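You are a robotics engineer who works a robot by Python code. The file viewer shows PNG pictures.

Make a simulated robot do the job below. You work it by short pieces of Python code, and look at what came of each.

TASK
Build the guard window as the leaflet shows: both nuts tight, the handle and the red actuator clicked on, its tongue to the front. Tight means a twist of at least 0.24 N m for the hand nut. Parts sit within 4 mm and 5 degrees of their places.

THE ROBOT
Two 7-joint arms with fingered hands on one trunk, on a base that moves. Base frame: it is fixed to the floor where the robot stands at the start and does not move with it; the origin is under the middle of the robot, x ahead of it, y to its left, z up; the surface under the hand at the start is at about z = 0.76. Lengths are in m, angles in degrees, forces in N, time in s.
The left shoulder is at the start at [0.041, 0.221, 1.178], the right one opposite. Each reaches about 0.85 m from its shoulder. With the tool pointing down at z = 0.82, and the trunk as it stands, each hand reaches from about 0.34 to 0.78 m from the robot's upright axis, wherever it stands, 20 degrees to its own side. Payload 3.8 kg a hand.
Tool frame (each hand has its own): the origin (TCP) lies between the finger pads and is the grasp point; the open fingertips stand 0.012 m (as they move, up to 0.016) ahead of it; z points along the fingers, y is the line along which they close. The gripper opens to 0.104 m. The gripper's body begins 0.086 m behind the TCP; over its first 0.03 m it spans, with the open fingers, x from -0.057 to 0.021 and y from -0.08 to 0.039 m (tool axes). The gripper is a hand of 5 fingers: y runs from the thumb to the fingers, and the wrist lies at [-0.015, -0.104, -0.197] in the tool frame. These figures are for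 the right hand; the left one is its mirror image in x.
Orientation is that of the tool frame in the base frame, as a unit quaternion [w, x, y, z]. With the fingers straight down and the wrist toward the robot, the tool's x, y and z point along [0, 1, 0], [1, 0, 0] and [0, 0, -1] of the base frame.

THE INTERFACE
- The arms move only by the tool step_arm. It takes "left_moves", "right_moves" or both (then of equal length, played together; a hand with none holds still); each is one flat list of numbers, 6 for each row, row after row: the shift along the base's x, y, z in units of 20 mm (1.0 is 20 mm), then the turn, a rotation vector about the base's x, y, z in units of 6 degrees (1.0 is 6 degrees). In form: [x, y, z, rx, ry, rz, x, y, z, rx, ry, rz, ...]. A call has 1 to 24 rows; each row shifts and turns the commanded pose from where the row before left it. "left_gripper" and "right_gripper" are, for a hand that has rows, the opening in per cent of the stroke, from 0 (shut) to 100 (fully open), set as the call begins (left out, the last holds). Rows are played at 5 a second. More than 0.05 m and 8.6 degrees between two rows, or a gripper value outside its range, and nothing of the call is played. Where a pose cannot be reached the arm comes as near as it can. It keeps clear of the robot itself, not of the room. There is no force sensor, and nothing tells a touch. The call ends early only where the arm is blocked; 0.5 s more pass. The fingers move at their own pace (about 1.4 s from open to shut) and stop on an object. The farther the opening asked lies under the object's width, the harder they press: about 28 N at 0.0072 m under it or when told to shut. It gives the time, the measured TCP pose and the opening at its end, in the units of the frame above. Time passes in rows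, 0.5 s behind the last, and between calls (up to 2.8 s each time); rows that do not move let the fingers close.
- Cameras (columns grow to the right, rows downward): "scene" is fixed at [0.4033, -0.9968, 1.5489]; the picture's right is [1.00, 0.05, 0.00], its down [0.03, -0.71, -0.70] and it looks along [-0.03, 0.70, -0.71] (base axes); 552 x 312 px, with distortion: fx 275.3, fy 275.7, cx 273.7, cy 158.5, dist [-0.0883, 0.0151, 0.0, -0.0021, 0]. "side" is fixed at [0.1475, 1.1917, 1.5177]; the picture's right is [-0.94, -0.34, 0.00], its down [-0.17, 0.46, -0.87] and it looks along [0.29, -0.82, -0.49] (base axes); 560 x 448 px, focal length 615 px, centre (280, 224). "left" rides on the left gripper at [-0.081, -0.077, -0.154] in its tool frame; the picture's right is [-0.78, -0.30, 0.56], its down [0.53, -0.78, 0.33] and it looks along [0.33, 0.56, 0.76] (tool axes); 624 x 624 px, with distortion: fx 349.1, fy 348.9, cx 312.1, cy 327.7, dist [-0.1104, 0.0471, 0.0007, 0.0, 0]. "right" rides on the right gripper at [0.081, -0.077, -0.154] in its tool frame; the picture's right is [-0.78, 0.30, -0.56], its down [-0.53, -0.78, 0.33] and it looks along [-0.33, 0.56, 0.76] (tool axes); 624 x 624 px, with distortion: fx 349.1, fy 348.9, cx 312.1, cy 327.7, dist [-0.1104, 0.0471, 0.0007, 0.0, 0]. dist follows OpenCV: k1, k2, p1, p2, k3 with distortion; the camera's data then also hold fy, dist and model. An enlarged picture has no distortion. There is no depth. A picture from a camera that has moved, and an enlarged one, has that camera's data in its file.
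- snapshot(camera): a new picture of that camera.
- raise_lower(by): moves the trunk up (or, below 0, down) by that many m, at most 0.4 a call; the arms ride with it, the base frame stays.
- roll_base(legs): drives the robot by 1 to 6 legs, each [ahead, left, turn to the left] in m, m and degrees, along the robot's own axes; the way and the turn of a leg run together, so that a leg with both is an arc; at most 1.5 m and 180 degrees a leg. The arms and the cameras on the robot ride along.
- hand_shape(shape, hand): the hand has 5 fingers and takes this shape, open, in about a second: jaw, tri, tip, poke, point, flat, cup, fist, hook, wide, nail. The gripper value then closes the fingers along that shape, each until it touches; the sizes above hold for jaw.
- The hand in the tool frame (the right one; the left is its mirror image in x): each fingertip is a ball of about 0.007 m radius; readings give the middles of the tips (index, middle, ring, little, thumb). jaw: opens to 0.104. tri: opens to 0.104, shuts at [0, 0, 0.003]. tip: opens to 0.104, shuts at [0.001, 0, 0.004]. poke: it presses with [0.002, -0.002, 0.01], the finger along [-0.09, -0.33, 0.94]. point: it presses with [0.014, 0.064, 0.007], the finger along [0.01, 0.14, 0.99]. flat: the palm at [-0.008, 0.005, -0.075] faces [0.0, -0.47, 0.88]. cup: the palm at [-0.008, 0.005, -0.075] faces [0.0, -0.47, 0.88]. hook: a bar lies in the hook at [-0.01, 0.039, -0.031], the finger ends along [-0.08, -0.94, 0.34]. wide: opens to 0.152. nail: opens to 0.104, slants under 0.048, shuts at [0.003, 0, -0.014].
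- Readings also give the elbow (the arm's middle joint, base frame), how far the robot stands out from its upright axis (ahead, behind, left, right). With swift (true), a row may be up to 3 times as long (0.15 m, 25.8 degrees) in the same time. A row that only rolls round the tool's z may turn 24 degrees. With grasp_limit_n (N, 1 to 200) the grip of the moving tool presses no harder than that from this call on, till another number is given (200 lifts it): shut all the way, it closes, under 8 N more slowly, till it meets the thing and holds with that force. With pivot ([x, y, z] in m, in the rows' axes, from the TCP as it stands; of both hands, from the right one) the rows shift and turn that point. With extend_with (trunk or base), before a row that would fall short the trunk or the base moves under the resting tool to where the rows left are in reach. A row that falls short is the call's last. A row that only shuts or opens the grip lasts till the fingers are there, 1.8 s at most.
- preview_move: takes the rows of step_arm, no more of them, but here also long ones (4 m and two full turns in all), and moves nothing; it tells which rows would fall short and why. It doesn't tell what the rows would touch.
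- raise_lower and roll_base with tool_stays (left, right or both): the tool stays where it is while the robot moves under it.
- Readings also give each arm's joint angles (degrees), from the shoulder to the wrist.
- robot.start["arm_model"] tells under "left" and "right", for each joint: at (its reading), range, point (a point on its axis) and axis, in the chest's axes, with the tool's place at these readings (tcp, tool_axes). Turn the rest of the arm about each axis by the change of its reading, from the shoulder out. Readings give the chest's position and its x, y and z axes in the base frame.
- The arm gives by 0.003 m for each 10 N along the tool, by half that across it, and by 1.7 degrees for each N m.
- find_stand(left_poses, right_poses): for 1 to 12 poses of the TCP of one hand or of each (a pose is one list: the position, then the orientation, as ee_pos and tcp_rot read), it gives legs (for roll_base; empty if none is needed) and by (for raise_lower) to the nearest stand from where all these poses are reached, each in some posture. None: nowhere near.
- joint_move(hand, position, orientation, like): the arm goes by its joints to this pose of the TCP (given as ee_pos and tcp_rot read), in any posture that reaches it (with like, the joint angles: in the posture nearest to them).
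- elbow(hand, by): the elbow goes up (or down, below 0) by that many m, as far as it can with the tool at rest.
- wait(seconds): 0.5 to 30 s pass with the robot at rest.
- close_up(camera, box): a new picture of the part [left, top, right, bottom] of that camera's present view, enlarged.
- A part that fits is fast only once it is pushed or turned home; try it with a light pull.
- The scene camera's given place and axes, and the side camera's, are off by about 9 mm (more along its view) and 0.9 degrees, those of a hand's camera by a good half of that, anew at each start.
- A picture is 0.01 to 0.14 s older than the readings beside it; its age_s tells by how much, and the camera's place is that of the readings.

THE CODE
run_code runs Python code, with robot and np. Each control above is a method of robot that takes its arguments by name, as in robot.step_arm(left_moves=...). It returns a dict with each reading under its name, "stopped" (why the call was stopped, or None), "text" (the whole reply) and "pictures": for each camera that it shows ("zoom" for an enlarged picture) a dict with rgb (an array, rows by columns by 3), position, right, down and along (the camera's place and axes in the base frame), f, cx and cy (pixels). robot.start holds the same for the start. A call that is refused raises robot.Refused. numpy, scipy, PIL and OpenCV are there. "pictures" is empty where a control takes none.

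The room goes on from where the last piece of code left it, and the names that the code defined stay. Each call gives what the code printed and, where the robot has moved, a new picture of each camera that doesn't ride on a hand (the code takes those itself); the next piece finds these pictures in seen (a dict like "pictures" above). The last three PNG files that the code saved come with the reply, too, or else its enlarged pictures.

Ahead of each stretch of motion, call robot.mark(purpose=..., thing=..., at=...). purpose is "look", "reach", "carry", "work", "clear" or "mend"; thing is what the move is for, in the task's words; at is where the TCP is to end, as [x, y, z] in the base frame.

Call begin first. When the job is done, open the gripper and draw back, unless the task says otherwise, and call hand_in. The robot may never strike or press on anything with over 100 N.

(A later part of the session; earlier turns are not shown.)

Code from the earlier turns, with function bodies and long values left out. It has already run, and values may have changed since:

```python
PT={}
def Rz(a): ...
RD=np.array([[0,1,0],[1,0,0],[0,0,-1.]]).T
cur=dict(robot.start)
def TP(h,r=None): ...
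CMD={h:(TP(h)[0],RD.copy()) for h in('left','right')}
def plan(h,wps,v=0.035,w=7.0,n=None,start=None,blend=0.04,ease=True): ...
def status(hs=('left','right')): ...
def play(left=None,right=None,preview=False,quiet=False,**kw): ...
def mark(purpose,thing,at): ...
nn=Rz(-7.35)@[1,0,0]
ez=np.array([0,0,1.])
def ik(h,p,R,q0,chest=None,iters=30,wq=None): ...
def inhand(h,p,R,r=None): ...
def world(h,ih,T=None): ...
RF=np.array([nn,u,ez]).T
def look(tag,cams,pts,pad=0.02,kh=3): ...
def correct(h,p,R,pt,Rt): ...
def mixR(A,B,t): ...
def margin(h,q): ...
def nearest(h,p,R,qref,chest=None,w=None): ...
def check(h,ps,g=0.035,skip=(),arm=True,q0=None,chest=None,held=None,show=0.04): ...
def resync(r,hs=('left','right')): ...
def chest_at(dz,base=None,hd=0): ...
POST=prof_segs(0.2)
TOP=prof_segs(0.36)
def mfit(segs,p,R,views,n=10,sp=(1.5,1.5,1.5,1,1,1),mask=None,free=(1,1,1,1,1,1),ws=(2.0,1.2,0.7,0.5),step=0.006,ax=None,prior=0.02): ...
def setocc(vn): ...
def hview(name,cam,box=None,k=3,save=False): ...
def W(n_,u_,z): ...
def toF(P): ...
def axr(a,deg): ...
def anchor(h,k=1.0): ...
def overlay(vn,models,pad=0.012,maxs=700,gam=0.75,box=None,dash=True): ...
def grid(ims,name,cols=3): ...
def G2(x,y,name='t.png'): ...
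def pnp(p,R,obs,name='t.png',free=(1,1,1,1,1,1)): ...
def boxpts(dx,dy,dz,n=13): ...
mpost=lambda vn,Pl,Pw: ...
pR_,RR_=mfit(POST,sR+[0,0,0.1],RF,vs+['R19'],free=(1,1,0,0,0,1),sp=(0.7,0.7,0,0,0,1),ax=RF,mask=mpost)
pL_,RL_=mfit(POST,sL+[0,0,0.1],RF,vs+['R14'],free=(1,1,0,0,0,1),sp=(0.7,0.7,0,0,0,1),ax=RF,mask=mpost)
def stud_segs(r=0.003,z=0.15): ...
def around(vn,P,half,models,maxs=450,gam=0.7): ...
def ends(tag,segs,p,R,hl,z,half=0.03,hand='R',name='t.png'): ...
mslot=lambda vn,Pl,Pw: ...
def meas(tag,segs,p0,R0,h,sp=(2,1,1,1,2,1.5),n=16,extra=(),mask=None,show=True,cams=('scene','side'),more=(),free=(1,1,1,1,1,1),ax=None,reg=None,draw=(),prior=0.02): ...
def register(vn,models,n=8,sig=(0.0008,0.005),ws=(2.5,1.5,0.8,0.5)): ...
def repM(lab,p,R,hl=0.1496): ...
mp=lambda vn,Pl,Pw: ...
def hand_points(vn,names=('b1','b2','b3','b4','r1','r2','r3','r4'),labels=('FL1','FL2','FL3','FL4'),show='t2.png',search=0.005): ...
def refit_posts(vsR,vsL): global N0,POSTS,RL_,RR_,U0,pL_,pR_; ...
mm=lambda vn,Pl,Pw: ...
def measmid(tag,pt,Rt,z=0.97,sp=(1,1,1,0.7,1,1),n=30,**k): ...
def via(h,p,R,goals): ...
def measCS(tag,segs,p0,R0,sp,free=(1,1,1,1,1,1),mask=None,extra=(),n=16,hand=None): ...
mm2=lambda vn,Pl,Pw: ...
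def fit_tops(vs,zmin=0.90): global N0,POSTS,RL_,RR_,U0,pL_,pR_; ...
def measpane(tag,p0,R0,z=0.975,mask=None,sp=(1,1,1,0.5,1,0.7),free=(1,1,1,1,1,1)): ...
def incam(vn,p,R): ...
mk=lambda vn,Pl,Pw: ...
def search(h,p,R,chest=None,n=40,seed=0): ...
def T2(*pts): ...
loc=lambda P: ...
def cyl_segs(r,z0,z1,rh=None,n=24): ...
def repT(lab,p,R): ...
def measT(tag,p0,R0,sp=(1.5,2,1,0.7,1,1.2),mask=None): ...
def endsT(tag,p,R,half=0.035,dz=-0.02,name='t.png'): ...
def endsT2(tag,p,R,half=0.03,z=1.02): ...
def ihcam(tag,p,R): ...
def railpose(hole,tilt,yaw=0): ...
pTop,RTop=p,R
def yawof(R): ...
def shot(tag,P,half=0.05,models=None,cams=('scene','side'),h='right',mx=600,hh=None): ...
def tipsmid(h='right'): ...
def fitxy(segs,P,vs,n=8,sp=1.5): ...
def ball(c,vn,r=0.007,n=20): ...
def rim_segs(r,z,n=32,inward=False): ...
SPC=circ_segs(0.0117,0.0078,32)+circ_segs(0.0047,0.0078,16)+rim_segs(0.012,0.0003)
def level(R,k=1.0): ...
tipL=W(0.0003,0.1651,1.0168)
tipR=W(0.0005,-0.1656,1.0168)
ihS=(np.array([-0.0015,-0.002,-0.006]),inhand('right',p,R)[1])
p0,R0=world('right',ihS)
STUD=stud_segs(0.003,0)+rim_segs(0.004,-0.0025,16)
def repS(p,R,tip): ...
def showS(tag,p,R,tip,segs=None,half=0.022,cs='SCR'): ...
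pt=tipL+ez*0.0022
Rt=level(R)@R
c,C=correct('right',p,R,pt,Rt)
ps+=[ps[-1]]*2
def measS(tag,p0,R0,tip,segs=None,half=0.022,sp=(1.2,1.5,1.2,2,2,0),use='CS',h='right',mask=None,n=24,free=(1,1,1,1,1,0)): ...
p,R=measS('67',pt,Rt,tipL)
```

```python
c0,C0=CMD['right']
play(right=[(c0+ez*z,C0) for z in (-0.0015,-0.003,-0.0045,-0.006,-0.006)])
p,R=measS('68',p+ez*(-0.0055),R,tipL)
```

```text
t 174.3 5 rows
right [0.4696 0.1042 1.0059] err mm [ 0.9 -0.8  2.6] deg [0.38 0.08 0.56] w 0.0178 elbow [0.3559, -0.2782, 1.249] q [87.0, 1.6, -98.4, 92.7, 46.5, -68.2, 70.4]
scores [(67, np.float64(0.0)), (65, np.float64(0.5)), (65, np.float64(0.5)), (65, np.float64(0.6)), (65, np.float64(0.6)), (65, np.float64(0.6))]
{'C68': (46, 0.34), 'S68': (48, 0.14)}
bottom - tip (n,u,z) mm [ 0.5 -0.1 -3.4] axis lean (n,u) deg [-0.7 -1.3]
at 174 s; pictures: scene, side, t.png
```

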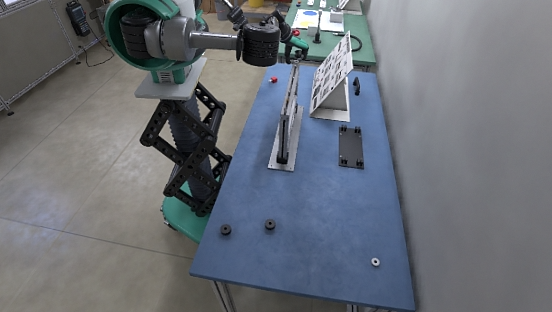

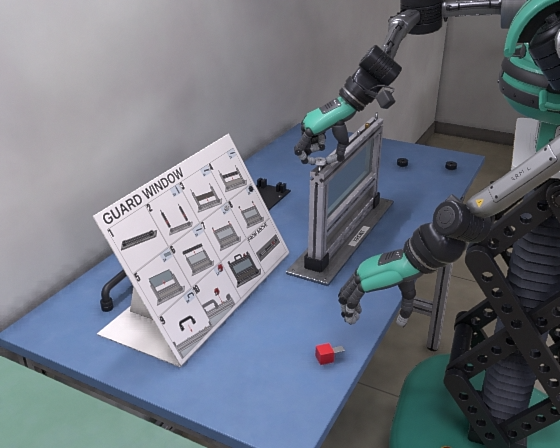

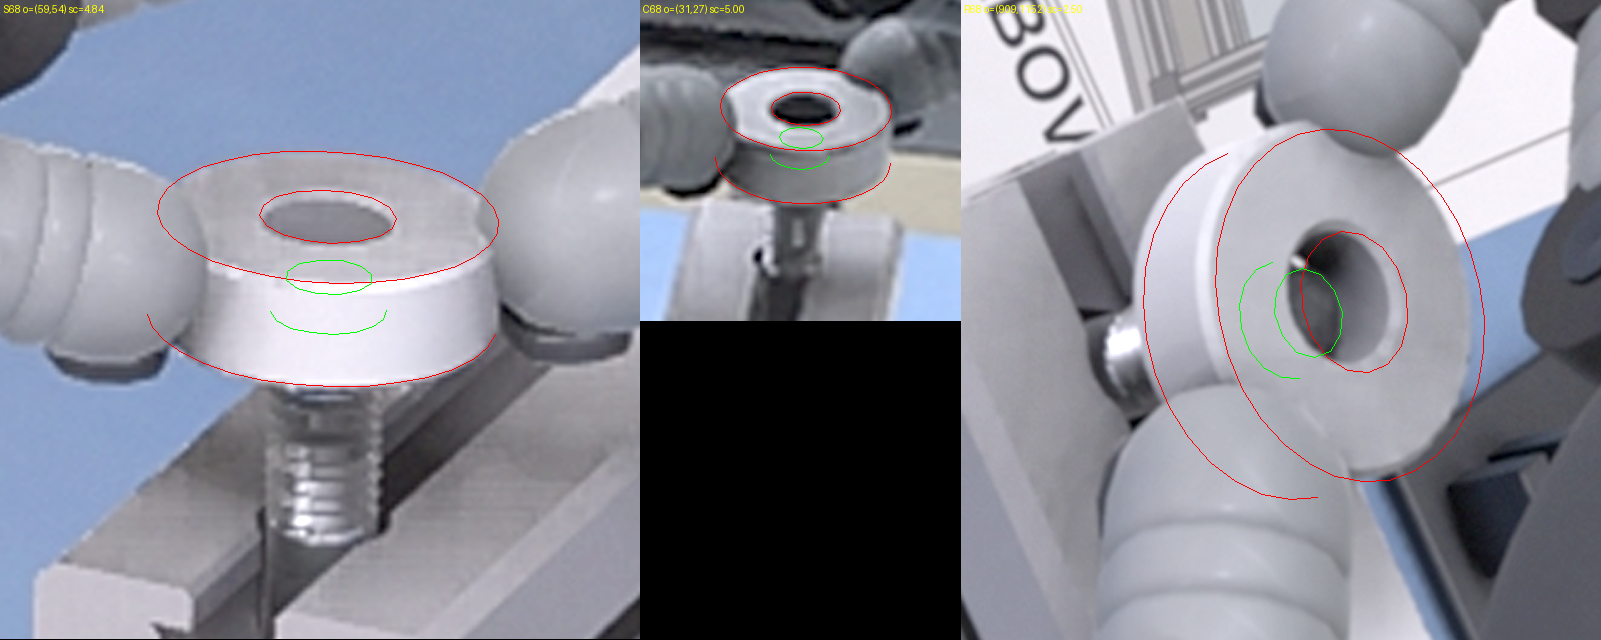

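```python
c0,C0=CMD['right']
d=-nn*0.0003
play(right=[(c0+d+ez*z,C0) for z in (-0.002,-0.005,-0.008,-0.011,-0.0128)])
p,R=measS('69',p+ez*(-0.0125),R,tipL)
```

```text
t 175.6 5 rows
right [0.4695 0.1041 0.992 ] err mm [ 1.1 -1.   1.5] deg [0.38 0.08 0.56] w 0.0178 elbow [0.3553, -0.2771, 1.2401] q [85.7, 1.4, -99.4, 92.0, 45.0, -67.4, 71.0]
scores [(60, np.float64(0.0)), (60, np.float64(0.1)), (60, np.float64(0.1)), (60, np.float64(0.1)), (60, np.float64(0.1)), (60, np.float64(0.1))]
{'C69': (43, 0.15), 'S69': (45, 0.12)}
bottom - tip (n,u,z) mm [  0.   -0.6 -16.9] axis lean (n,u) deg [ 0.2 -1. ]
at 176 s; pictures: scene, side, t.png
```

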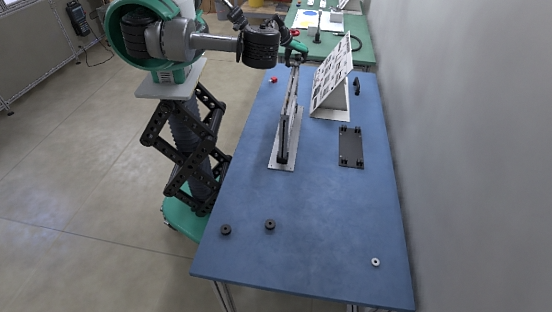

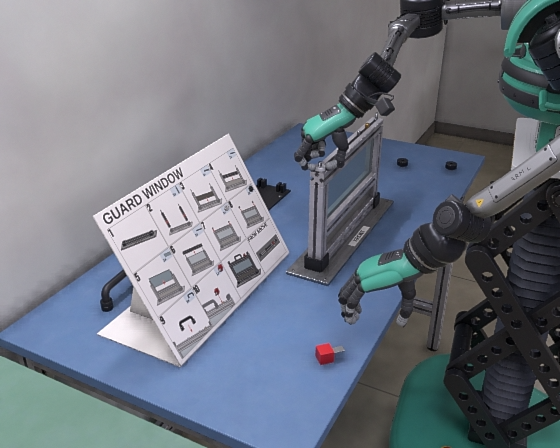

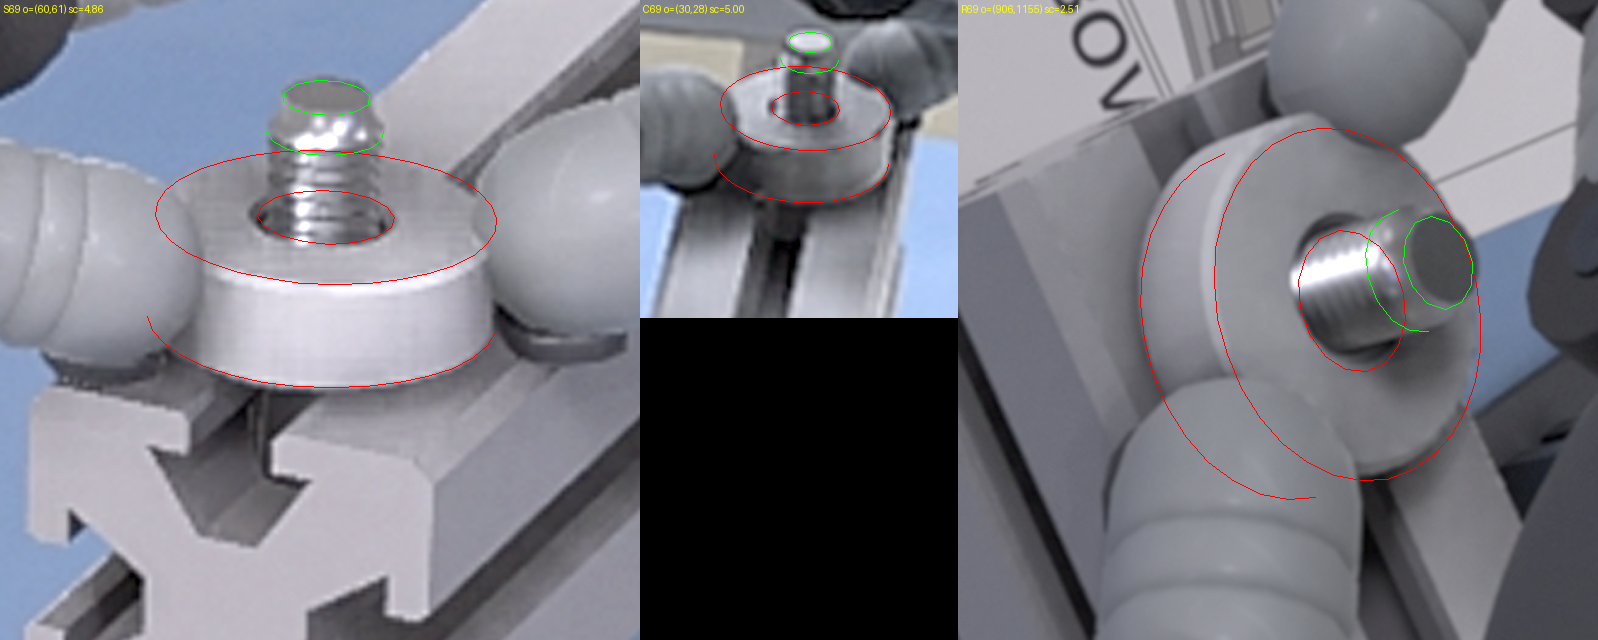

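```python
s2v=look('70',('scene','side'),[PT['s2']],0.03)
s2=np.array([PT['s2'][0],PT['s2'][1],0.7607])
s2c=fitxy(SPC,s2,['C70']); s2cs=fitxy(SPC,s2,['C70','S70']); print(s2c,s2cs)
grid([overlay(vn,[(SPC,s2cs,np.eye(3))],maxs=500,pad=0.01) for vn in s2v],'t.png',3)
for dz in (0.0,-0.04,-0.06,-0.08):
    ch=chest_at(dz); q,e,pts=ik('left',*CMD['left'],cur['left_joint angles'],ch,iters=80); print(dz,'left',q.round(0),round(e*1e3,1),pts[3].round(3),margin('left',q).round(0))
    for z in (0.753,0.80):
        o=search('right',np.array([s2c[0],s2c[1],z]),Rz(-24)@RD,ch,n=6)[:1]; print('   right',z,[(a[0],a[1].tolist()) for a in o])
```

```text
scores [(41, np.float64(0.0)), (41, np.float64(0.0)), (41, np.float64(0.0)), (41, np.float64(0.0)), (41, np.float64(0.0)), (41, np.float64(0.0))]
{'C70': (61, 0.12)}
scores [(41, np.float64(0.0)), (41, np.float64(0.0)), (41, np.float64(0.0)), (41, np.float64(0.0)), (41, np.float64(0.0)), (41, np.float64(0.0))]
{'C70': (61, 0.12)}
[ 0.7107 -0.625   0.7607] [ 0.7107 -0.625   0.7607]
0.0 left [ 32. 142. -82. 134.  46.   9.  51.] 0.0 [0.001 0.345 1.371] 5.0
   right 0.753 []
   right 0.8 []
-0.04 left [ 84. 147. -94. 136. -82.  37. 165.] 12.1 [-0.121  0.326  1.193] 0.0
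   right 0.753 [(25, [64.0, 25.0, 20.0, 27.0, 2.0, -48.0, -9.0])]
   right 0.8 [(37, [61.0, 25.0, 17.0, 39.0, 5.0, -58.0, -7.0])]
-0.06 left [ 93. 147. -92. 137. -86.  46. 170.] 23.9 [-0.12   0.326  1.143] 0.0
   right 0.753 [(36, [60.0, 24.0, 19.0, 38.0, 5.0, -55.0, -8.0])]
   right 0.8 [(44, [60.0, 26.0, 15.0, 46.0, 8.0, -63.0, -5.0])]
-0.08 left [101. 147. -88. 137. -82.  56. 170.] 28.0 [-0.115  0.326  1.098] 0.0
   right 0.753 [(43, [59.0, 25.0, 17.0, 45.0, 7.0, -61.0, -6.0])]
   right 0.8 [(48, [60.0, 28.0, 13.0, 51.0, 10.0, -67.0, -4.0])]
at 176 s; pictures: t.png
```

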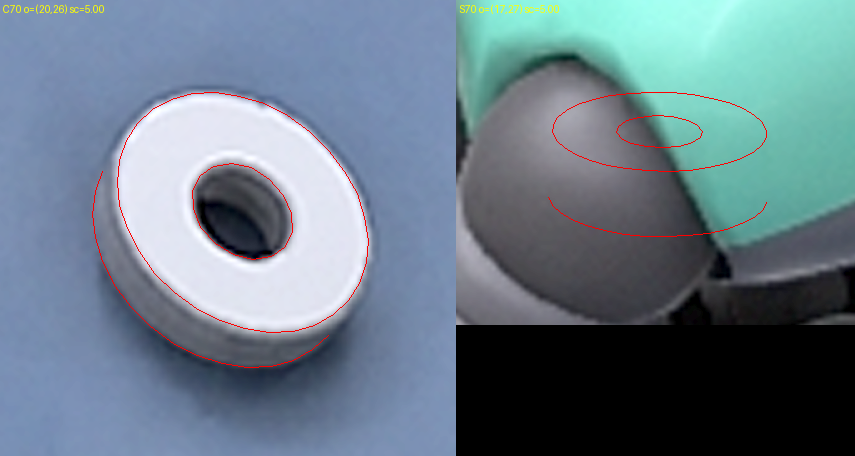

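```python
s2=s2c
c0,C0=CMD['right']; Rs2=Rz(-24)@RD
mark('clear','spacer',c0+ez*0.05)
play(right=[(c0,C0),(c0+ez*0.001,C0),(c0+ez*0.006,C0),(c0+ez*0.02,C0)],right_gripper=33,quiet=True)
mark('reach','spacer',np.array([s2[0],s2[1],0.753]))
g=np.array([0.682,-0.609,0.965])
w=[(c0+ez*0.07,C0,0.04),(np.array([0.54,-0.25,1.06]),mixR(C0,Rs2,0.6),0.15),(g,Rs2)]
ps=plan('right',w,v=0.04)
pl=plan('left',[(np.array([0.29,0.42,0.985]),Rz(15)@RD)],n=12)
check('right',ps,g=0.034,show=0.05); check('left',pl,g=0.056,show=0.05)
play(right=ps,left=pl,preview=True)
```

```text
clear: {'studL': (20, 0, 'hand24'), 'pane': (50, 0, 'hand24'), 'top': (14, 0, 'hand24')} | q_end [ 81.  50. -93.  42.  80. -42.  24.] min margin 25 err 0.0
clear: {} | q_end [ 44. 132. -85. 132.  51. -13.  54.] min margin 12 err 0.0
21 rows; every row is in reach
left fingertips at the last pose, as now bent (base frame): [[0.327, 0.423, 0.98], [0.322, 0.439, 0.98], [0.319, 0.455, 0.984], [0.317, 0.47, 0.996], [0.255, 0.41, 0.982]]
right fingertips at the last pose, as now bent (base frame): [[0.706, -0.618, 0.98], [0.675, -0.616, 1.015], [0.666, -0.63, 1.022], [0.661, -0.639, 1.029], [0.659, -0.598, 0.982]]
at 178 s; pictures: scene, side
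```

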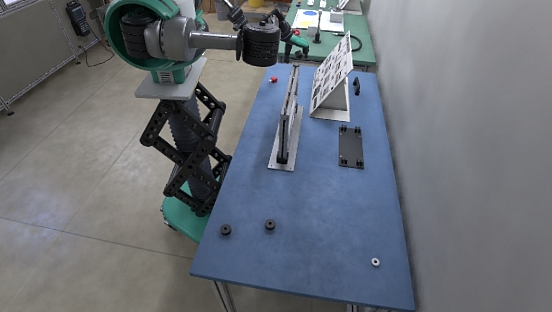

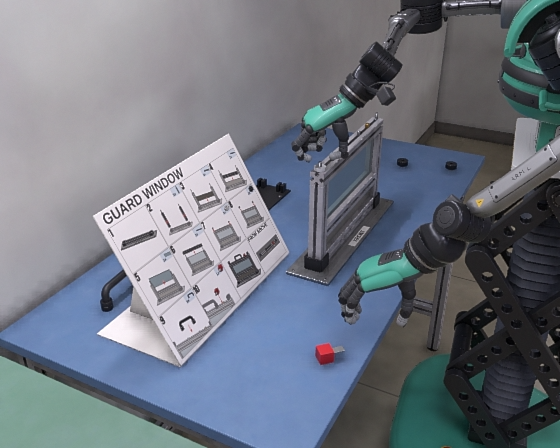

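```python
play(right=ps,left=pl)
r=robot.raise_lower(by=-0.15); print(r['stopped']); resync(r); status(); print(cur['chest position'])
vs=shot('71',s2+ez*0.03,models=[(SPC,s2,np.eye(3))],half=0.06)
```

```text
t 182.3 21 rows
left [0.2914 0.4188 0.9845] err mm [ 1.4 -1.2 -0.5] deg [-0.29  0.37 -0.05] w 0.0567 elbow [-0.0436, 0.3775, 1.418] q [40.9, 132.0, -83.0, 131.6, 50.1, -12.1, 56.1]
right [ 0.6812 -0.6114  0.9661] err mm [-0.8 -2.4  1.1] deg [0.23 0.28 0.17] w 0.0349 elbow [0.2651, -0.5084, 1.2369] q [79.8, 50.4, -91.0, 42.1, 79.1, -42.5, 22.4]
None
left [0.2896 0.4197 0.8363] err mm [ 1.4 -1.2 -0.5] deg [-0.29  0.37 -0.05] w 0.0567 elbow [-0.0183, 0.3501, 1.286] q [47.1, 140.4, -86.9, 135.3, 47.2, -5.1, 57.0]
right [ 0.6821 -0.6103  0.8193] err mm [-0.8 -2.4  1.1] deg [0.22 0.28 0.17] w 0.0349 elbow [0.2563, -0.5317, 1.0221] q [60.0, 56.4, -41.8, 62.1, 51.2, -56.9, 24.3]
[0.0657, -0.0789, 1.124]
at 185 s; pictures: scene, side, t.png
```

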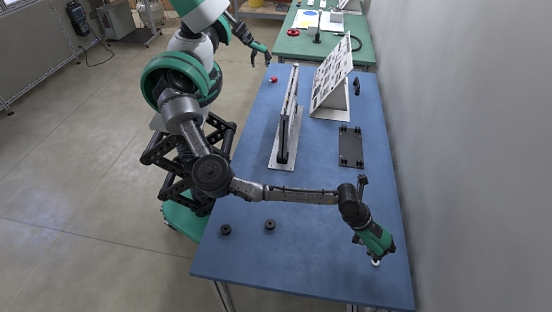

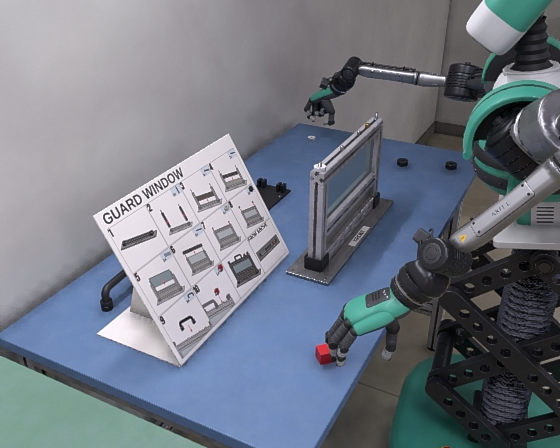

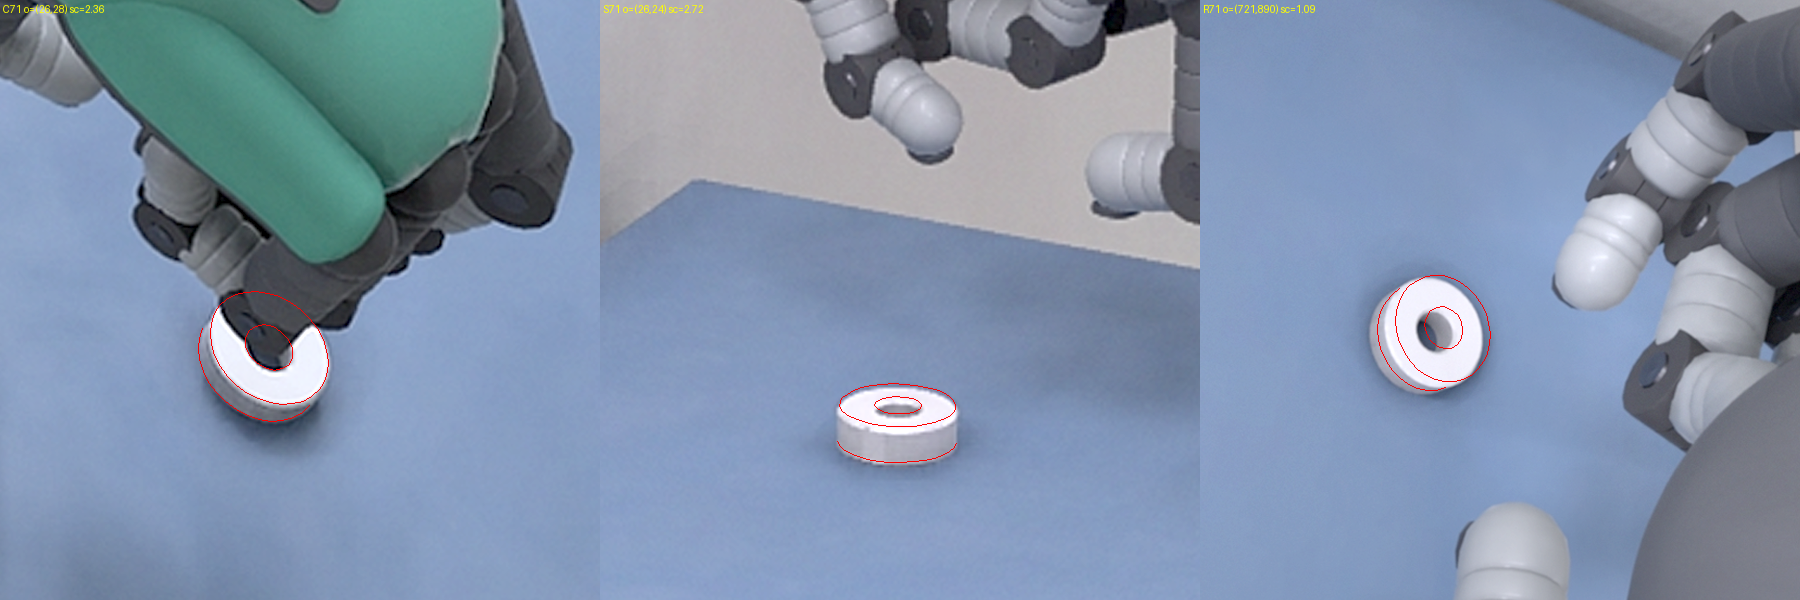

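```python
sh=fitxy(SPC,s2,['R71']); print(sh,s2)
tp,tR=TP('right'); c0,C0=CMD['right']
tgt=(sh+s2)/2-Rs2@np.array([0.0013,-0.002,0]); tgt[2]=0.7525
tgt[:2]+=np.array([0,0.001])
ps=plan('right',[(tgt+ez*0.028,Rs2,0.015),(tgt+ez*0.004,Rs2)],v=0.012)+[(tgt+ez*0.001,Rs2),(tgt,Rs2),(tgt,Rs2)]
play(right=ps)
vs=shot('72',s2+ez*0.008,models=[(SPC,s2,np.eye(3))],half=0.04)
tp,tR=TP('right'); sh=fitxy(SPC,s2,['R72']); print('spacer in tool',(tR.T@(sh+ez*0.008-tp)*1e3).round(1),cur['right_fingertips'])
```

```text
scores [(57, np.float64(0.0)), (57, np.float64(0.0)), (57, np.float64(0.0)), (57, np.float64(0.0)), (57, np.float64(0.0)), (25, np.float64(4.0))]
{'R71': (55, 0.08)}
[ 0.7097 -0.6229  0.7607] [ 0.7107 -0.625   0.7607]
t 187.0 11 rows
right [ 0.7115 -0.6251  0.7536] err mm [-0.  -0.1  1.1] deg [-0.1  -0.06  0.33] w 0.0352 elbow [0.3067, -0.4845, 1.0074] q [66.3, 42.5, -42.3, 34.3, 51.3, -45.7, 10.4]
scores [(68, np.float64(0.0)), (68, np.float64(0.0)), (68, np.float64(0.0)), (68, np.float64(0.0)), (68, np.float64(0.0)), (68, np.float64(0.0))]
{'R72': (61, 0.2)}
spacer in tool [  1.2  -1.1 -15.1] [[0.0023, 0.0247, -0.0136], [-0.0093, -0.0042, -0.0477], [-0.0241, -0.0065, -0.0547], [-0.0362, -0.0077, -0.0624], [0.0015, -0.0264, -0.0146]]
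at 187 s; pictures: scene, side, t.png
```

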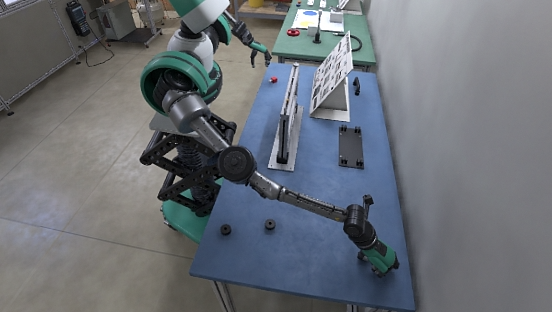

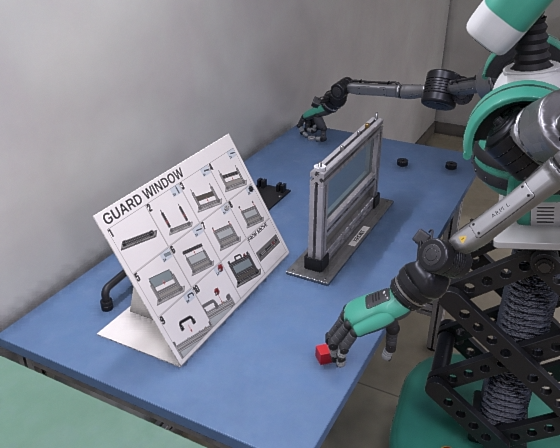

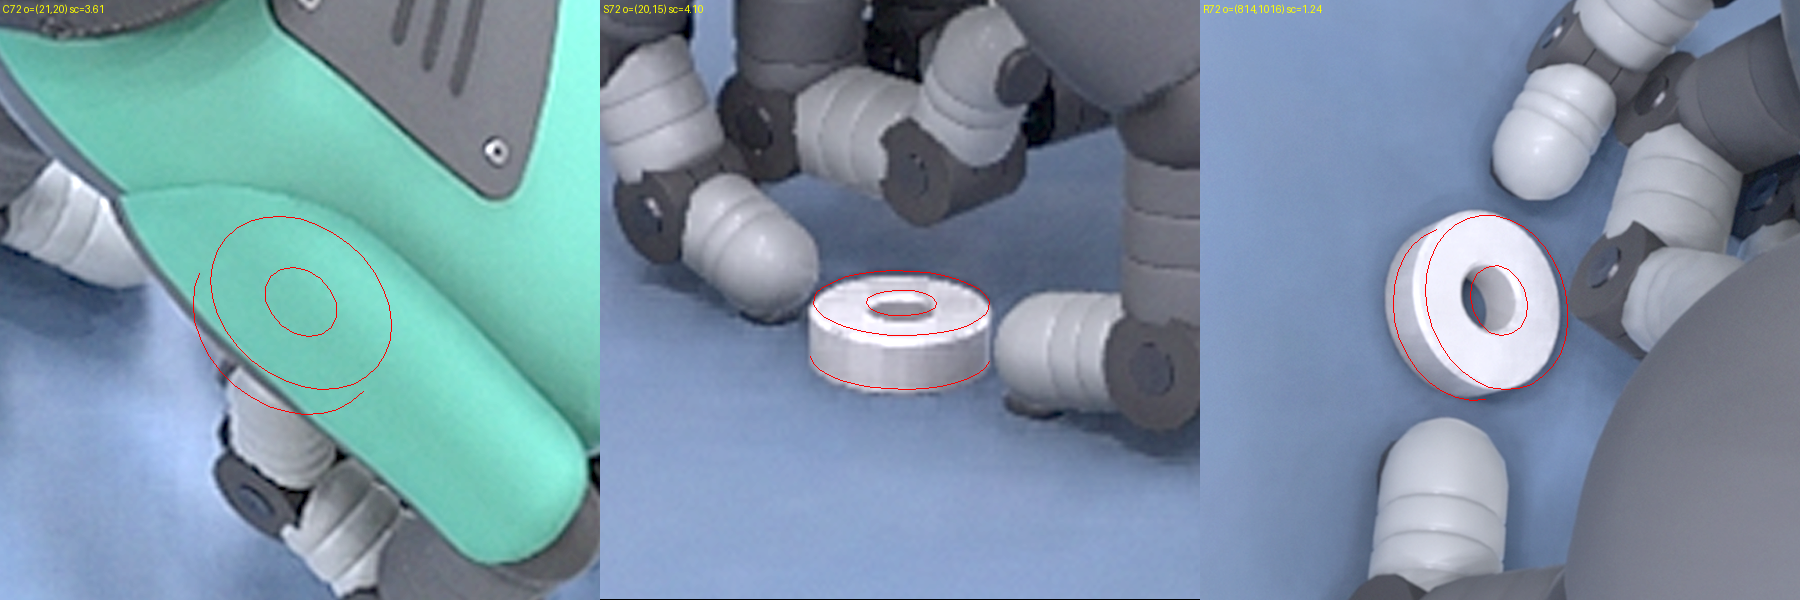

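```python
c0,C0=CMD['right']; c1=c0+ez*(-0.0007)
play(right=[(c1,C0)]*5,right_gripper=0,grasp_limit_n=5,quiet=True); print(cur['right_gripper_width'])
mark('carry','spacer',W(0,-0.165,0.995))
play(right=[(c1+ez*z,C0) for z in (0.0,0.004,0.012,0.020,0.028)]+[(c1+np.array([-0.008,0.004,0.04]),C0),(c1+np.array([-0.025,0.013,0.055]),C0),(c1+np.array([-0.04,0.021,0.065]),C0)])
print(cur['right_fingertips'])
tp,tR=TP('right'); P=tp+tR@ihS[0]
vs=shot('73',P,models=[(SPC,P,np.eye(3))],half=0.04)
```

```text
0.0197
t 190.8 8 rows
right [ 0.6706 -0.6071  0.8159] err mm [-0.9 -3.1 -0.9] deg [-0.25 -0.03  0.17] w 0.0189 elbow [0.2431, -0.5409, 1.0185] q [56.1, 58.6, -39.6, 66.9, 50.4, -57.4, 26.6]
[[0.0031, 0.016, -0.0147], [-0.0091, -0.0034, -0.0569], [-0.0249, -0.005, -0.0644], [-0.0374, -0.0057, -0.0691], [0.0027, -0.0183, -0.0148]]
at 191 s; pictures: scene, side, t.png
```

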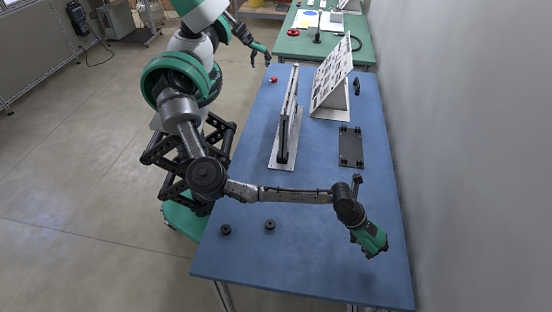

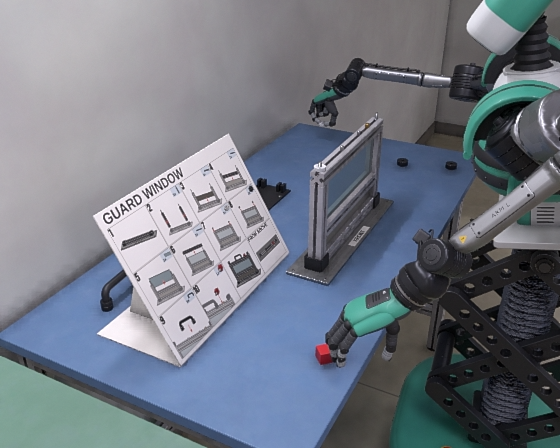

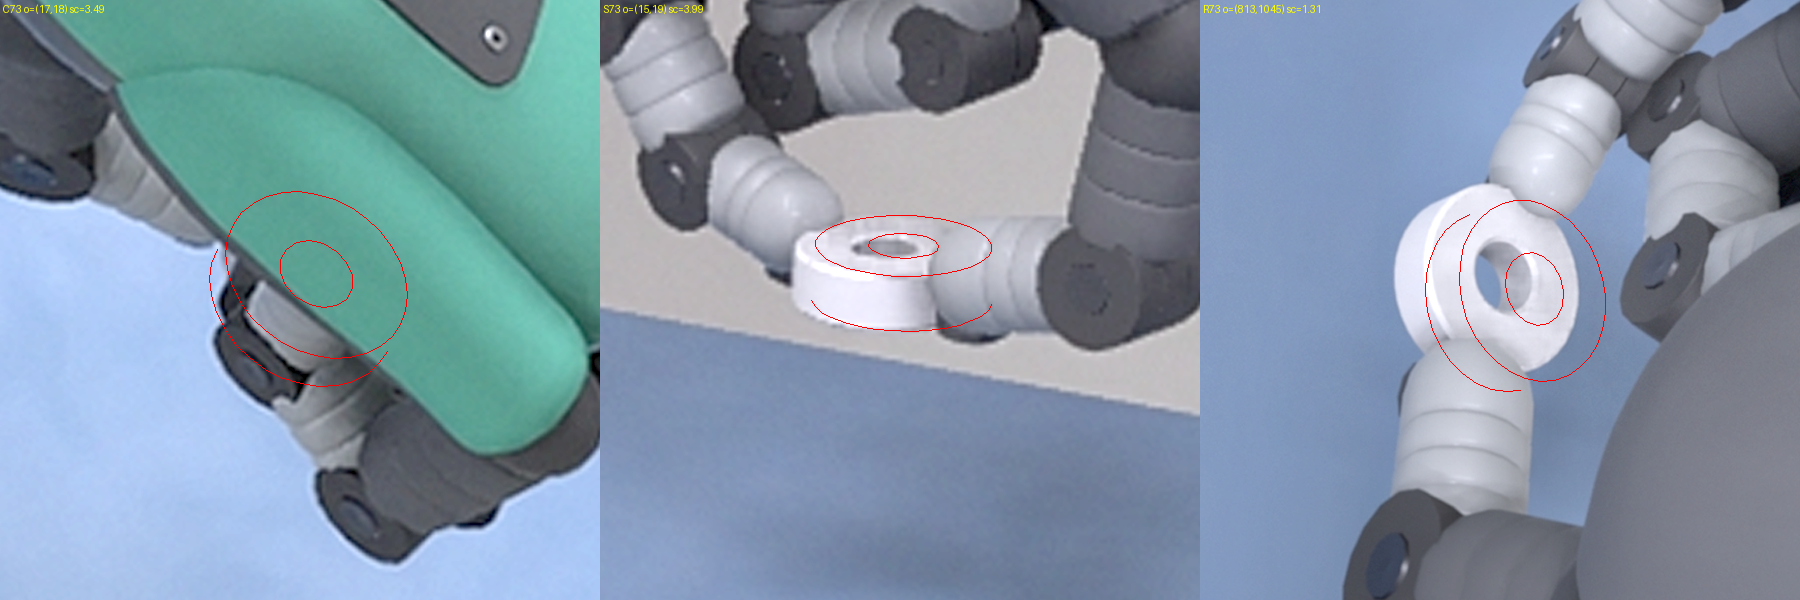

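```python
p,R=mfit(SPC,P+Rs2@np.array([0.004,0,0]),np.eye(3),['S73','R73'],sp=(1.5,1.5,1.5,3,3,0),free=(1,1,1,1,1,0),n=30,step=0.002); print(inhand('right',p,R)[0],R[:,2])
ihS2=inhand('right',p,R); showS('73',p,R,tipR,cs='SR')
def yawrange(h,P,ch,y0,q0,m=8):
    out=[]
    for sg in (-1,1):
        q,e,_=nearest(h,P,Rz(y0)@RD,np.array(q0,float),ch); y=y0; last=None
        while abs(y-y0)<260:
            qn,e,pts=nearest(h,P,Rz(y+sg*10)@RD,q,ch)
            if e>1e-3 or margin(h,qn)<m or np.abs(qn-q).max()>25: break
            q=qn; y+=sg*10
        out.append((y,q.round(0).tolist()))
    return out
for dz in (0.096,0.15,0.2):
    ch=chest_at(dz)
    print(dz,'R on R',yawrange('right',tipR+ez*0.005,ch,70,[60,50,-50,100,90,-90,-30]))
    print(dz,'R on L',yawrange('right',tipL+ez*0.005,ch,70,[87,2,-98,85,70,-75,20]))
    print(dz,'L on L',yawrange('left',tipL+ez*0.005,ch,-70,[60,50,-50,100,90,-90,-30]))
print(cur["right joints allow a turn about the tool's z of"])
```

```text
scores [(95, np.float64(0.0)), (95, np.float64(0.0)), (95, np.float64(0.0)), (84, np.float64(0.5)), (83, np.float64(0.5)), (82, np.float64(0.6))]
{'S73': (45, 0.34), 'R73': (47, 0.19)}
[ 0.0042 -0.0036 -0.0077] [0.033  0.0258 0.9991]
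0.096 R on R [(30, [38.0, 67.0, -48.0, 136.0, 52.0, -66.0, 33.0]), (220, [106.0, 25.0, -120.0, 94.0, 118.0, -101.0, -160.0])]
0.096 R on L [(-20, [80.0, -14.0, -91.0, 75.0, 46.0, -100.0, 106.0]), (130, [79.0, -10.0, -81.0, 46.0, 111.0, -81.0, -78.0])]
0.096 L on L [(-210, [105.0, 26.0, -122.0, 82.0, 119.0, -103.0, -163.0]), (90, [109.0, 30.0, -121.0, 106.0, 88.0, -100.0, 160.0])]
0.15 R on R [(-20, [33.0, 47.0, -57.0, 133.0, 17.0, -101.0, 82.0]), (220, [96.0, 25.0, -116.0, 91.0, 110.0, -101.0, -159.0])]
0.15 R on L [(-20, [69.0, -14.0, -90.0, 72.0, 34.0, -99.0, 104.0]), (130, [75.0, -12.0, -85.0, 41.0, 111.0, -77.0, -83.0])]
0.15 L on L [(-210, [95.0, 27.0, -117.0, 79.0, 112.0, -102.0, -162.0]), (90, [97.0, 31.0, -117.0, 103.0, 79.0, -101.0, 161.0])]
0.2 R on R [(-30, [24.0, 40.0, -55.0, 126.0, 6.0, -103.0, 87.0]), (220, [86.0, 25.0, -112.0, 87.0, 102.0, -100.0, -159.0])]
0.2 R on L [(-10, [62.0, -11.0, -90.0, 73.0, 25.0, -91.0, 96.0]), (120, [68.0, -9.0, -84.0, 45.0, 104.0, -69.0, -75.0])]
0.2 L on L [(-210, [86.0, 26.0, -112.0, 75.0, 104.0, -101.0, -162.0]), (40, [33.0, 43.0, -57.0, 118.0, 13.0, -102.0, 94.0])]
[80.0, -50.0]
at 191 s; pictures: t.png
```

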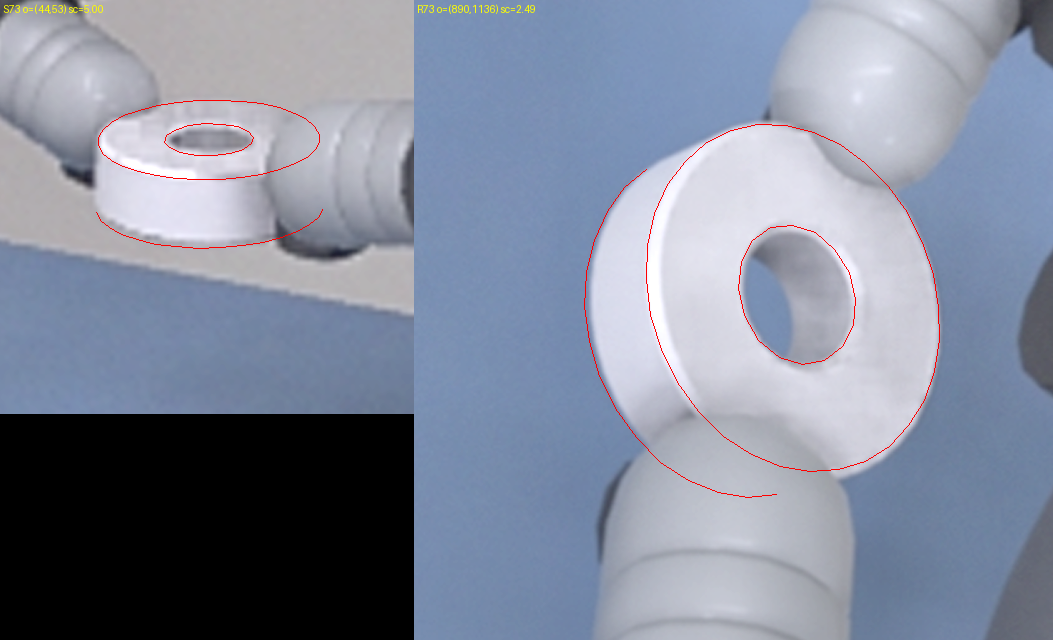

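```python
r=robot.raise_lower(by=0.205); print(r['stopped']); resync(r); status(); print(cur['chest position'])
hview('R74','right',[-30,-30,654,654],k=3)
p0,R0=world('right',ihS2)
p,R=mfit(SPC,p0,R0,['R74'],sp=(1,1,1,2,2,0),free=(1,1,1,1,1,0),n=10,step=0.002); print(inhand('right',p,R)[0],R[:,2])
c0,C0=CMD['right']; Rh=Rz(10)@RD
ph=tipR+ez*0.009-Rh@ihS2[0]-ez*0.001
w=[(np.array([0.50,-0.36,1.06]),mixR(C0,Rh,0.65),0.1),(ph+ez*0.025,Rh,0.02),(ph,Rh)]
ps=plan('right',w,v=0.034); ps+=[ps[-1]]
check('right',ps,g=0.02,show=0.06)
play(right=ps,preview=True)
```

```text
None
left [0.2905 0.4197 1.0372] err mm [ 3.6 -0.3 -3.3] deg [-0.38  0.44 -0.05] w 0.0567 elbow [-0.0432, 0.3823, 1.4705] q [38.7, 130.6, -82.3, 130.8, 46.3, -12.3, 60.4]
right [ 0.6716 -0.6058  1.0203] err mm [-0.9 -3.1 -0.9] deg [-0.25 -0.03  0.17] w 0.0185 elbow [0.2581, -0.4802, 1.2165] q [52.2, 39.6, -21.9, 45.3, 34.8, -58.2, 11.3]
[0.0169, -0.0802, 1.336]
scores [(50, np.float64(0.0)), (47, np.float64(1.8)), (47, np.float64(1.9)), (46, np.float64(1.5)), (46, np.float64(1.6)), (45, np.float64(1.9))]
{'R74': (39, 0.05)}
[ 0.0006 -0.0014 -0.0029] [-0.0019 -0.0736  0.9973]
clear: {'pane': (35, 14, 'hand0'), 'top': (-3, 14, 'hand24'), 'postR': (37, 14, 'hand0'), 'studR': (3, 14, 'hand24')} | q_end [ 12.  47. -32. 133.  23. -80.  42.] min margin 9 err 0.0
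16 rows; every row is in reach
right fingertips at the last pose, as now bent (base frame): [[0.444, -0.225, 1.03], [0.427, -0.24, 1.073], [0.428, -0.256, 1.08], [0.429, -0.268, 1.085], [0.41, -0.232, 1.031]]
at 194 s; pictures: scene, side, 2097_zoom.png, 2098_zoom.png, 2099_zoom.png
```

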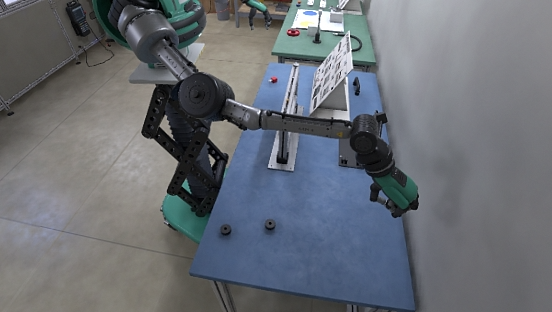

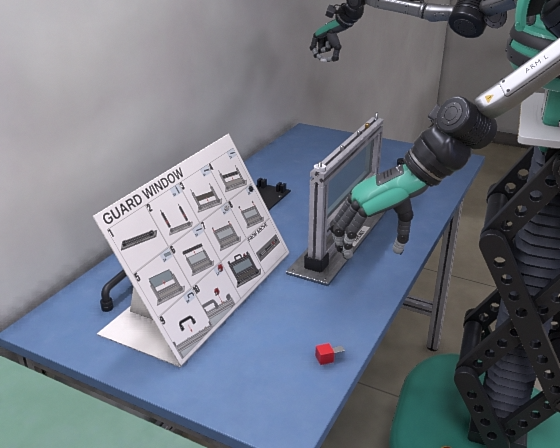

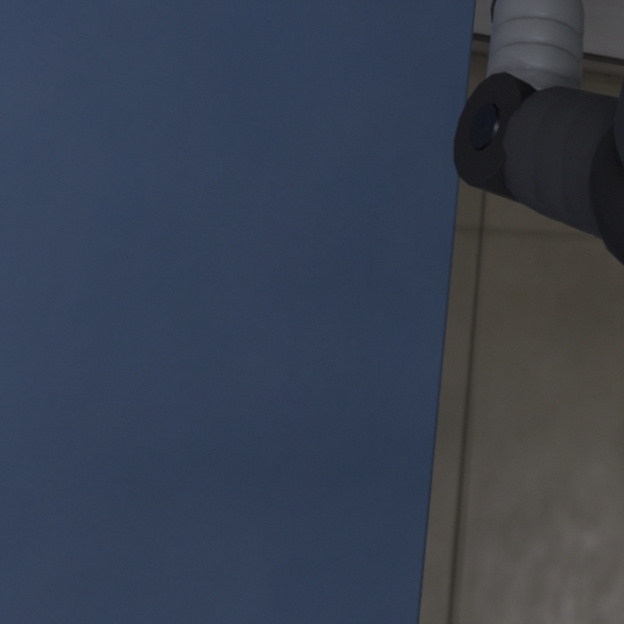

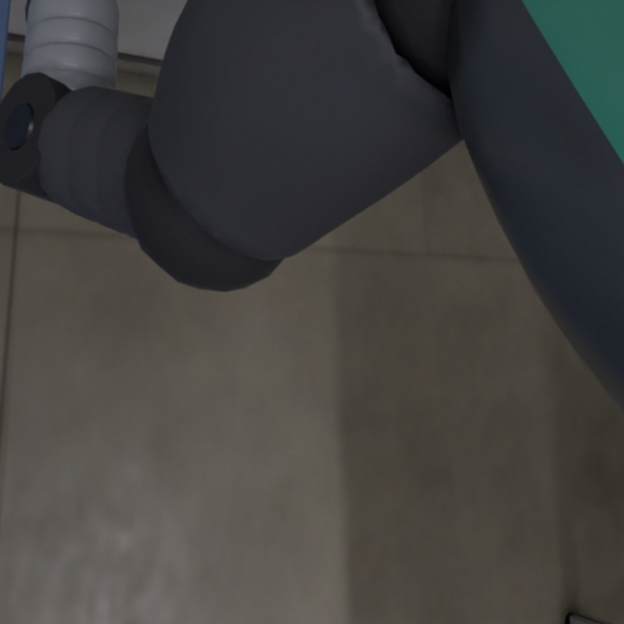

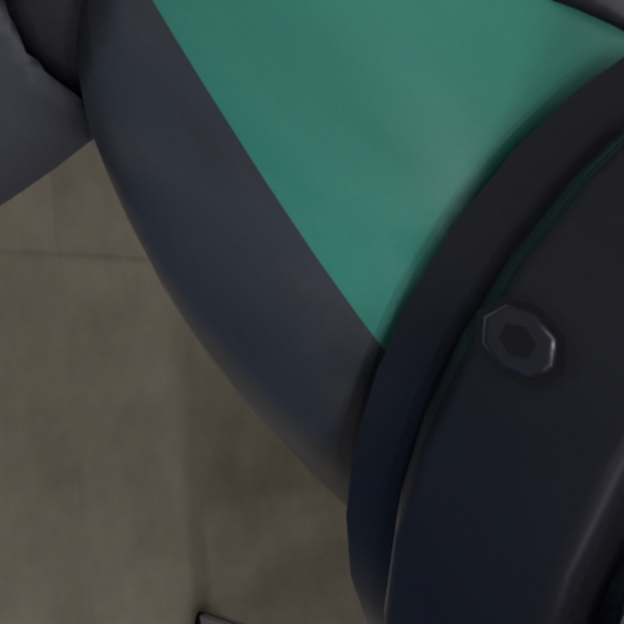

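```python
Rh=Rz(35)@RD
ph=tipR+ez*0.008-Rh@ihS2[0]-ez*0.001
w=[(np.array([0.50,-0.36,1.06]),mixR(C0,Rh,0.7),0.1),(ph+ez*0.025,Rh,0.02),(ph,Rh)]
ps=plan('right',w,v=0.034); ps+=[ps[-1]]
play(right=ps)
p0,R0=world('right',ihS2)
p,R=measS('75',p0,R0,tipR,sp=(1.5,2,1.5,3,3,0))
```

```text
t 197.3 16 rows
right [ 0.429  -0.2303  1.0156] err mm [-1.7 -4.9 -0.5] deg [-0.21 -0.15  0.23] w 0.0184 elbow [0.1167, -0.5199, 1.15] q [9.8, 51.3, -26.0, 129.6, 44.0, -68.0, 12.3]
scores [(59, np.float64(0.0)), (59, np.float64(0.1)), (58, np.float64(0.1)), (55, np.float64(0.9)), (54, np.float64(1.0)), (54, np.float64(1.0))]
{'C75': (39, 0.16), 'S75': (49, 0.23)}
bottom - tip (n,u,z) mm [ 1.1 -2.3  5.4] axis lean (n,u) deg [-2.9 -1.7]
at 197 s; pictures: scene, side, t.png
```

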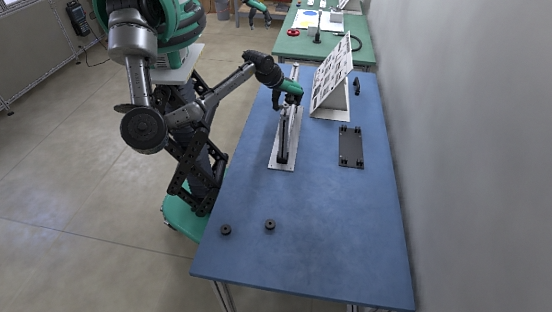

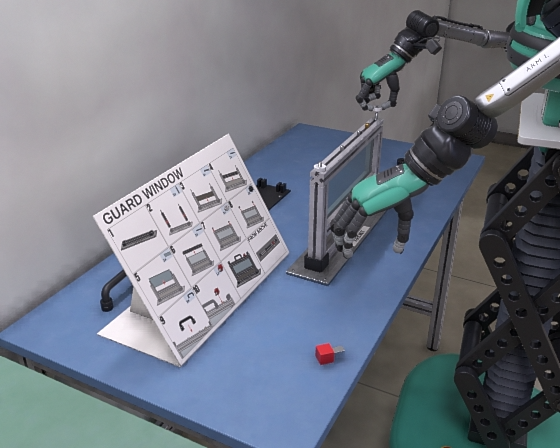

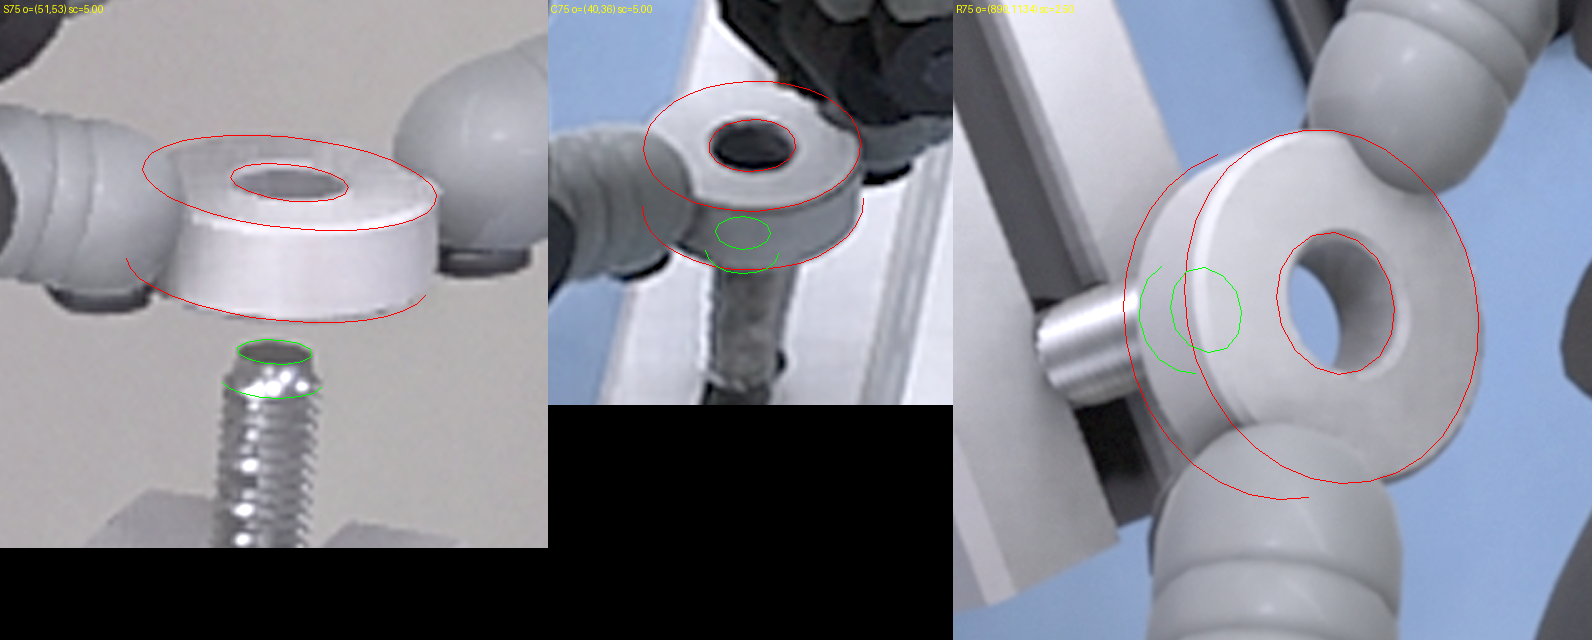

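```python
pt=tipR+ez*0.002; Rt=level(R)@R
c,C=correct('right',p,R,pt,Rt)
ps=plan('right',[(c,C)],v=0.003,w=2,ease=False); ps+=[ps[-1]]*2
play(right=ps)
p,R=measS('76',pt,Rt,tipR)
```

```text
t 198.2 4 rows
right [ 0.4288 -0.226   1.0127] err mm [-0.7 -2.8  0.1] deg [-0.25 -0.06  0.08] w 0.0184 elbow [0.1256, -0.5159, 1.1416] q [13.1, 49.3, -28.1, 127.8, 45.0, -72.5, 12.4]
scores [(60, np.float64(0.0)), (59, np.float64(0.0)), (58, np.float64(0.1)), (58, np.float64(0.0)), (58, np.float64(0.0)), (58, np.float64(0.0))]
{'C76': (37, 0.17), 'S76': (50, 0.19)}
bottom - tip (n,u,z) mm [-0.2  0.8  2.9] axis lean (n,u) deg [ 1.1 -1.1]
at 198 s; pictures: scene, side, t.png
```

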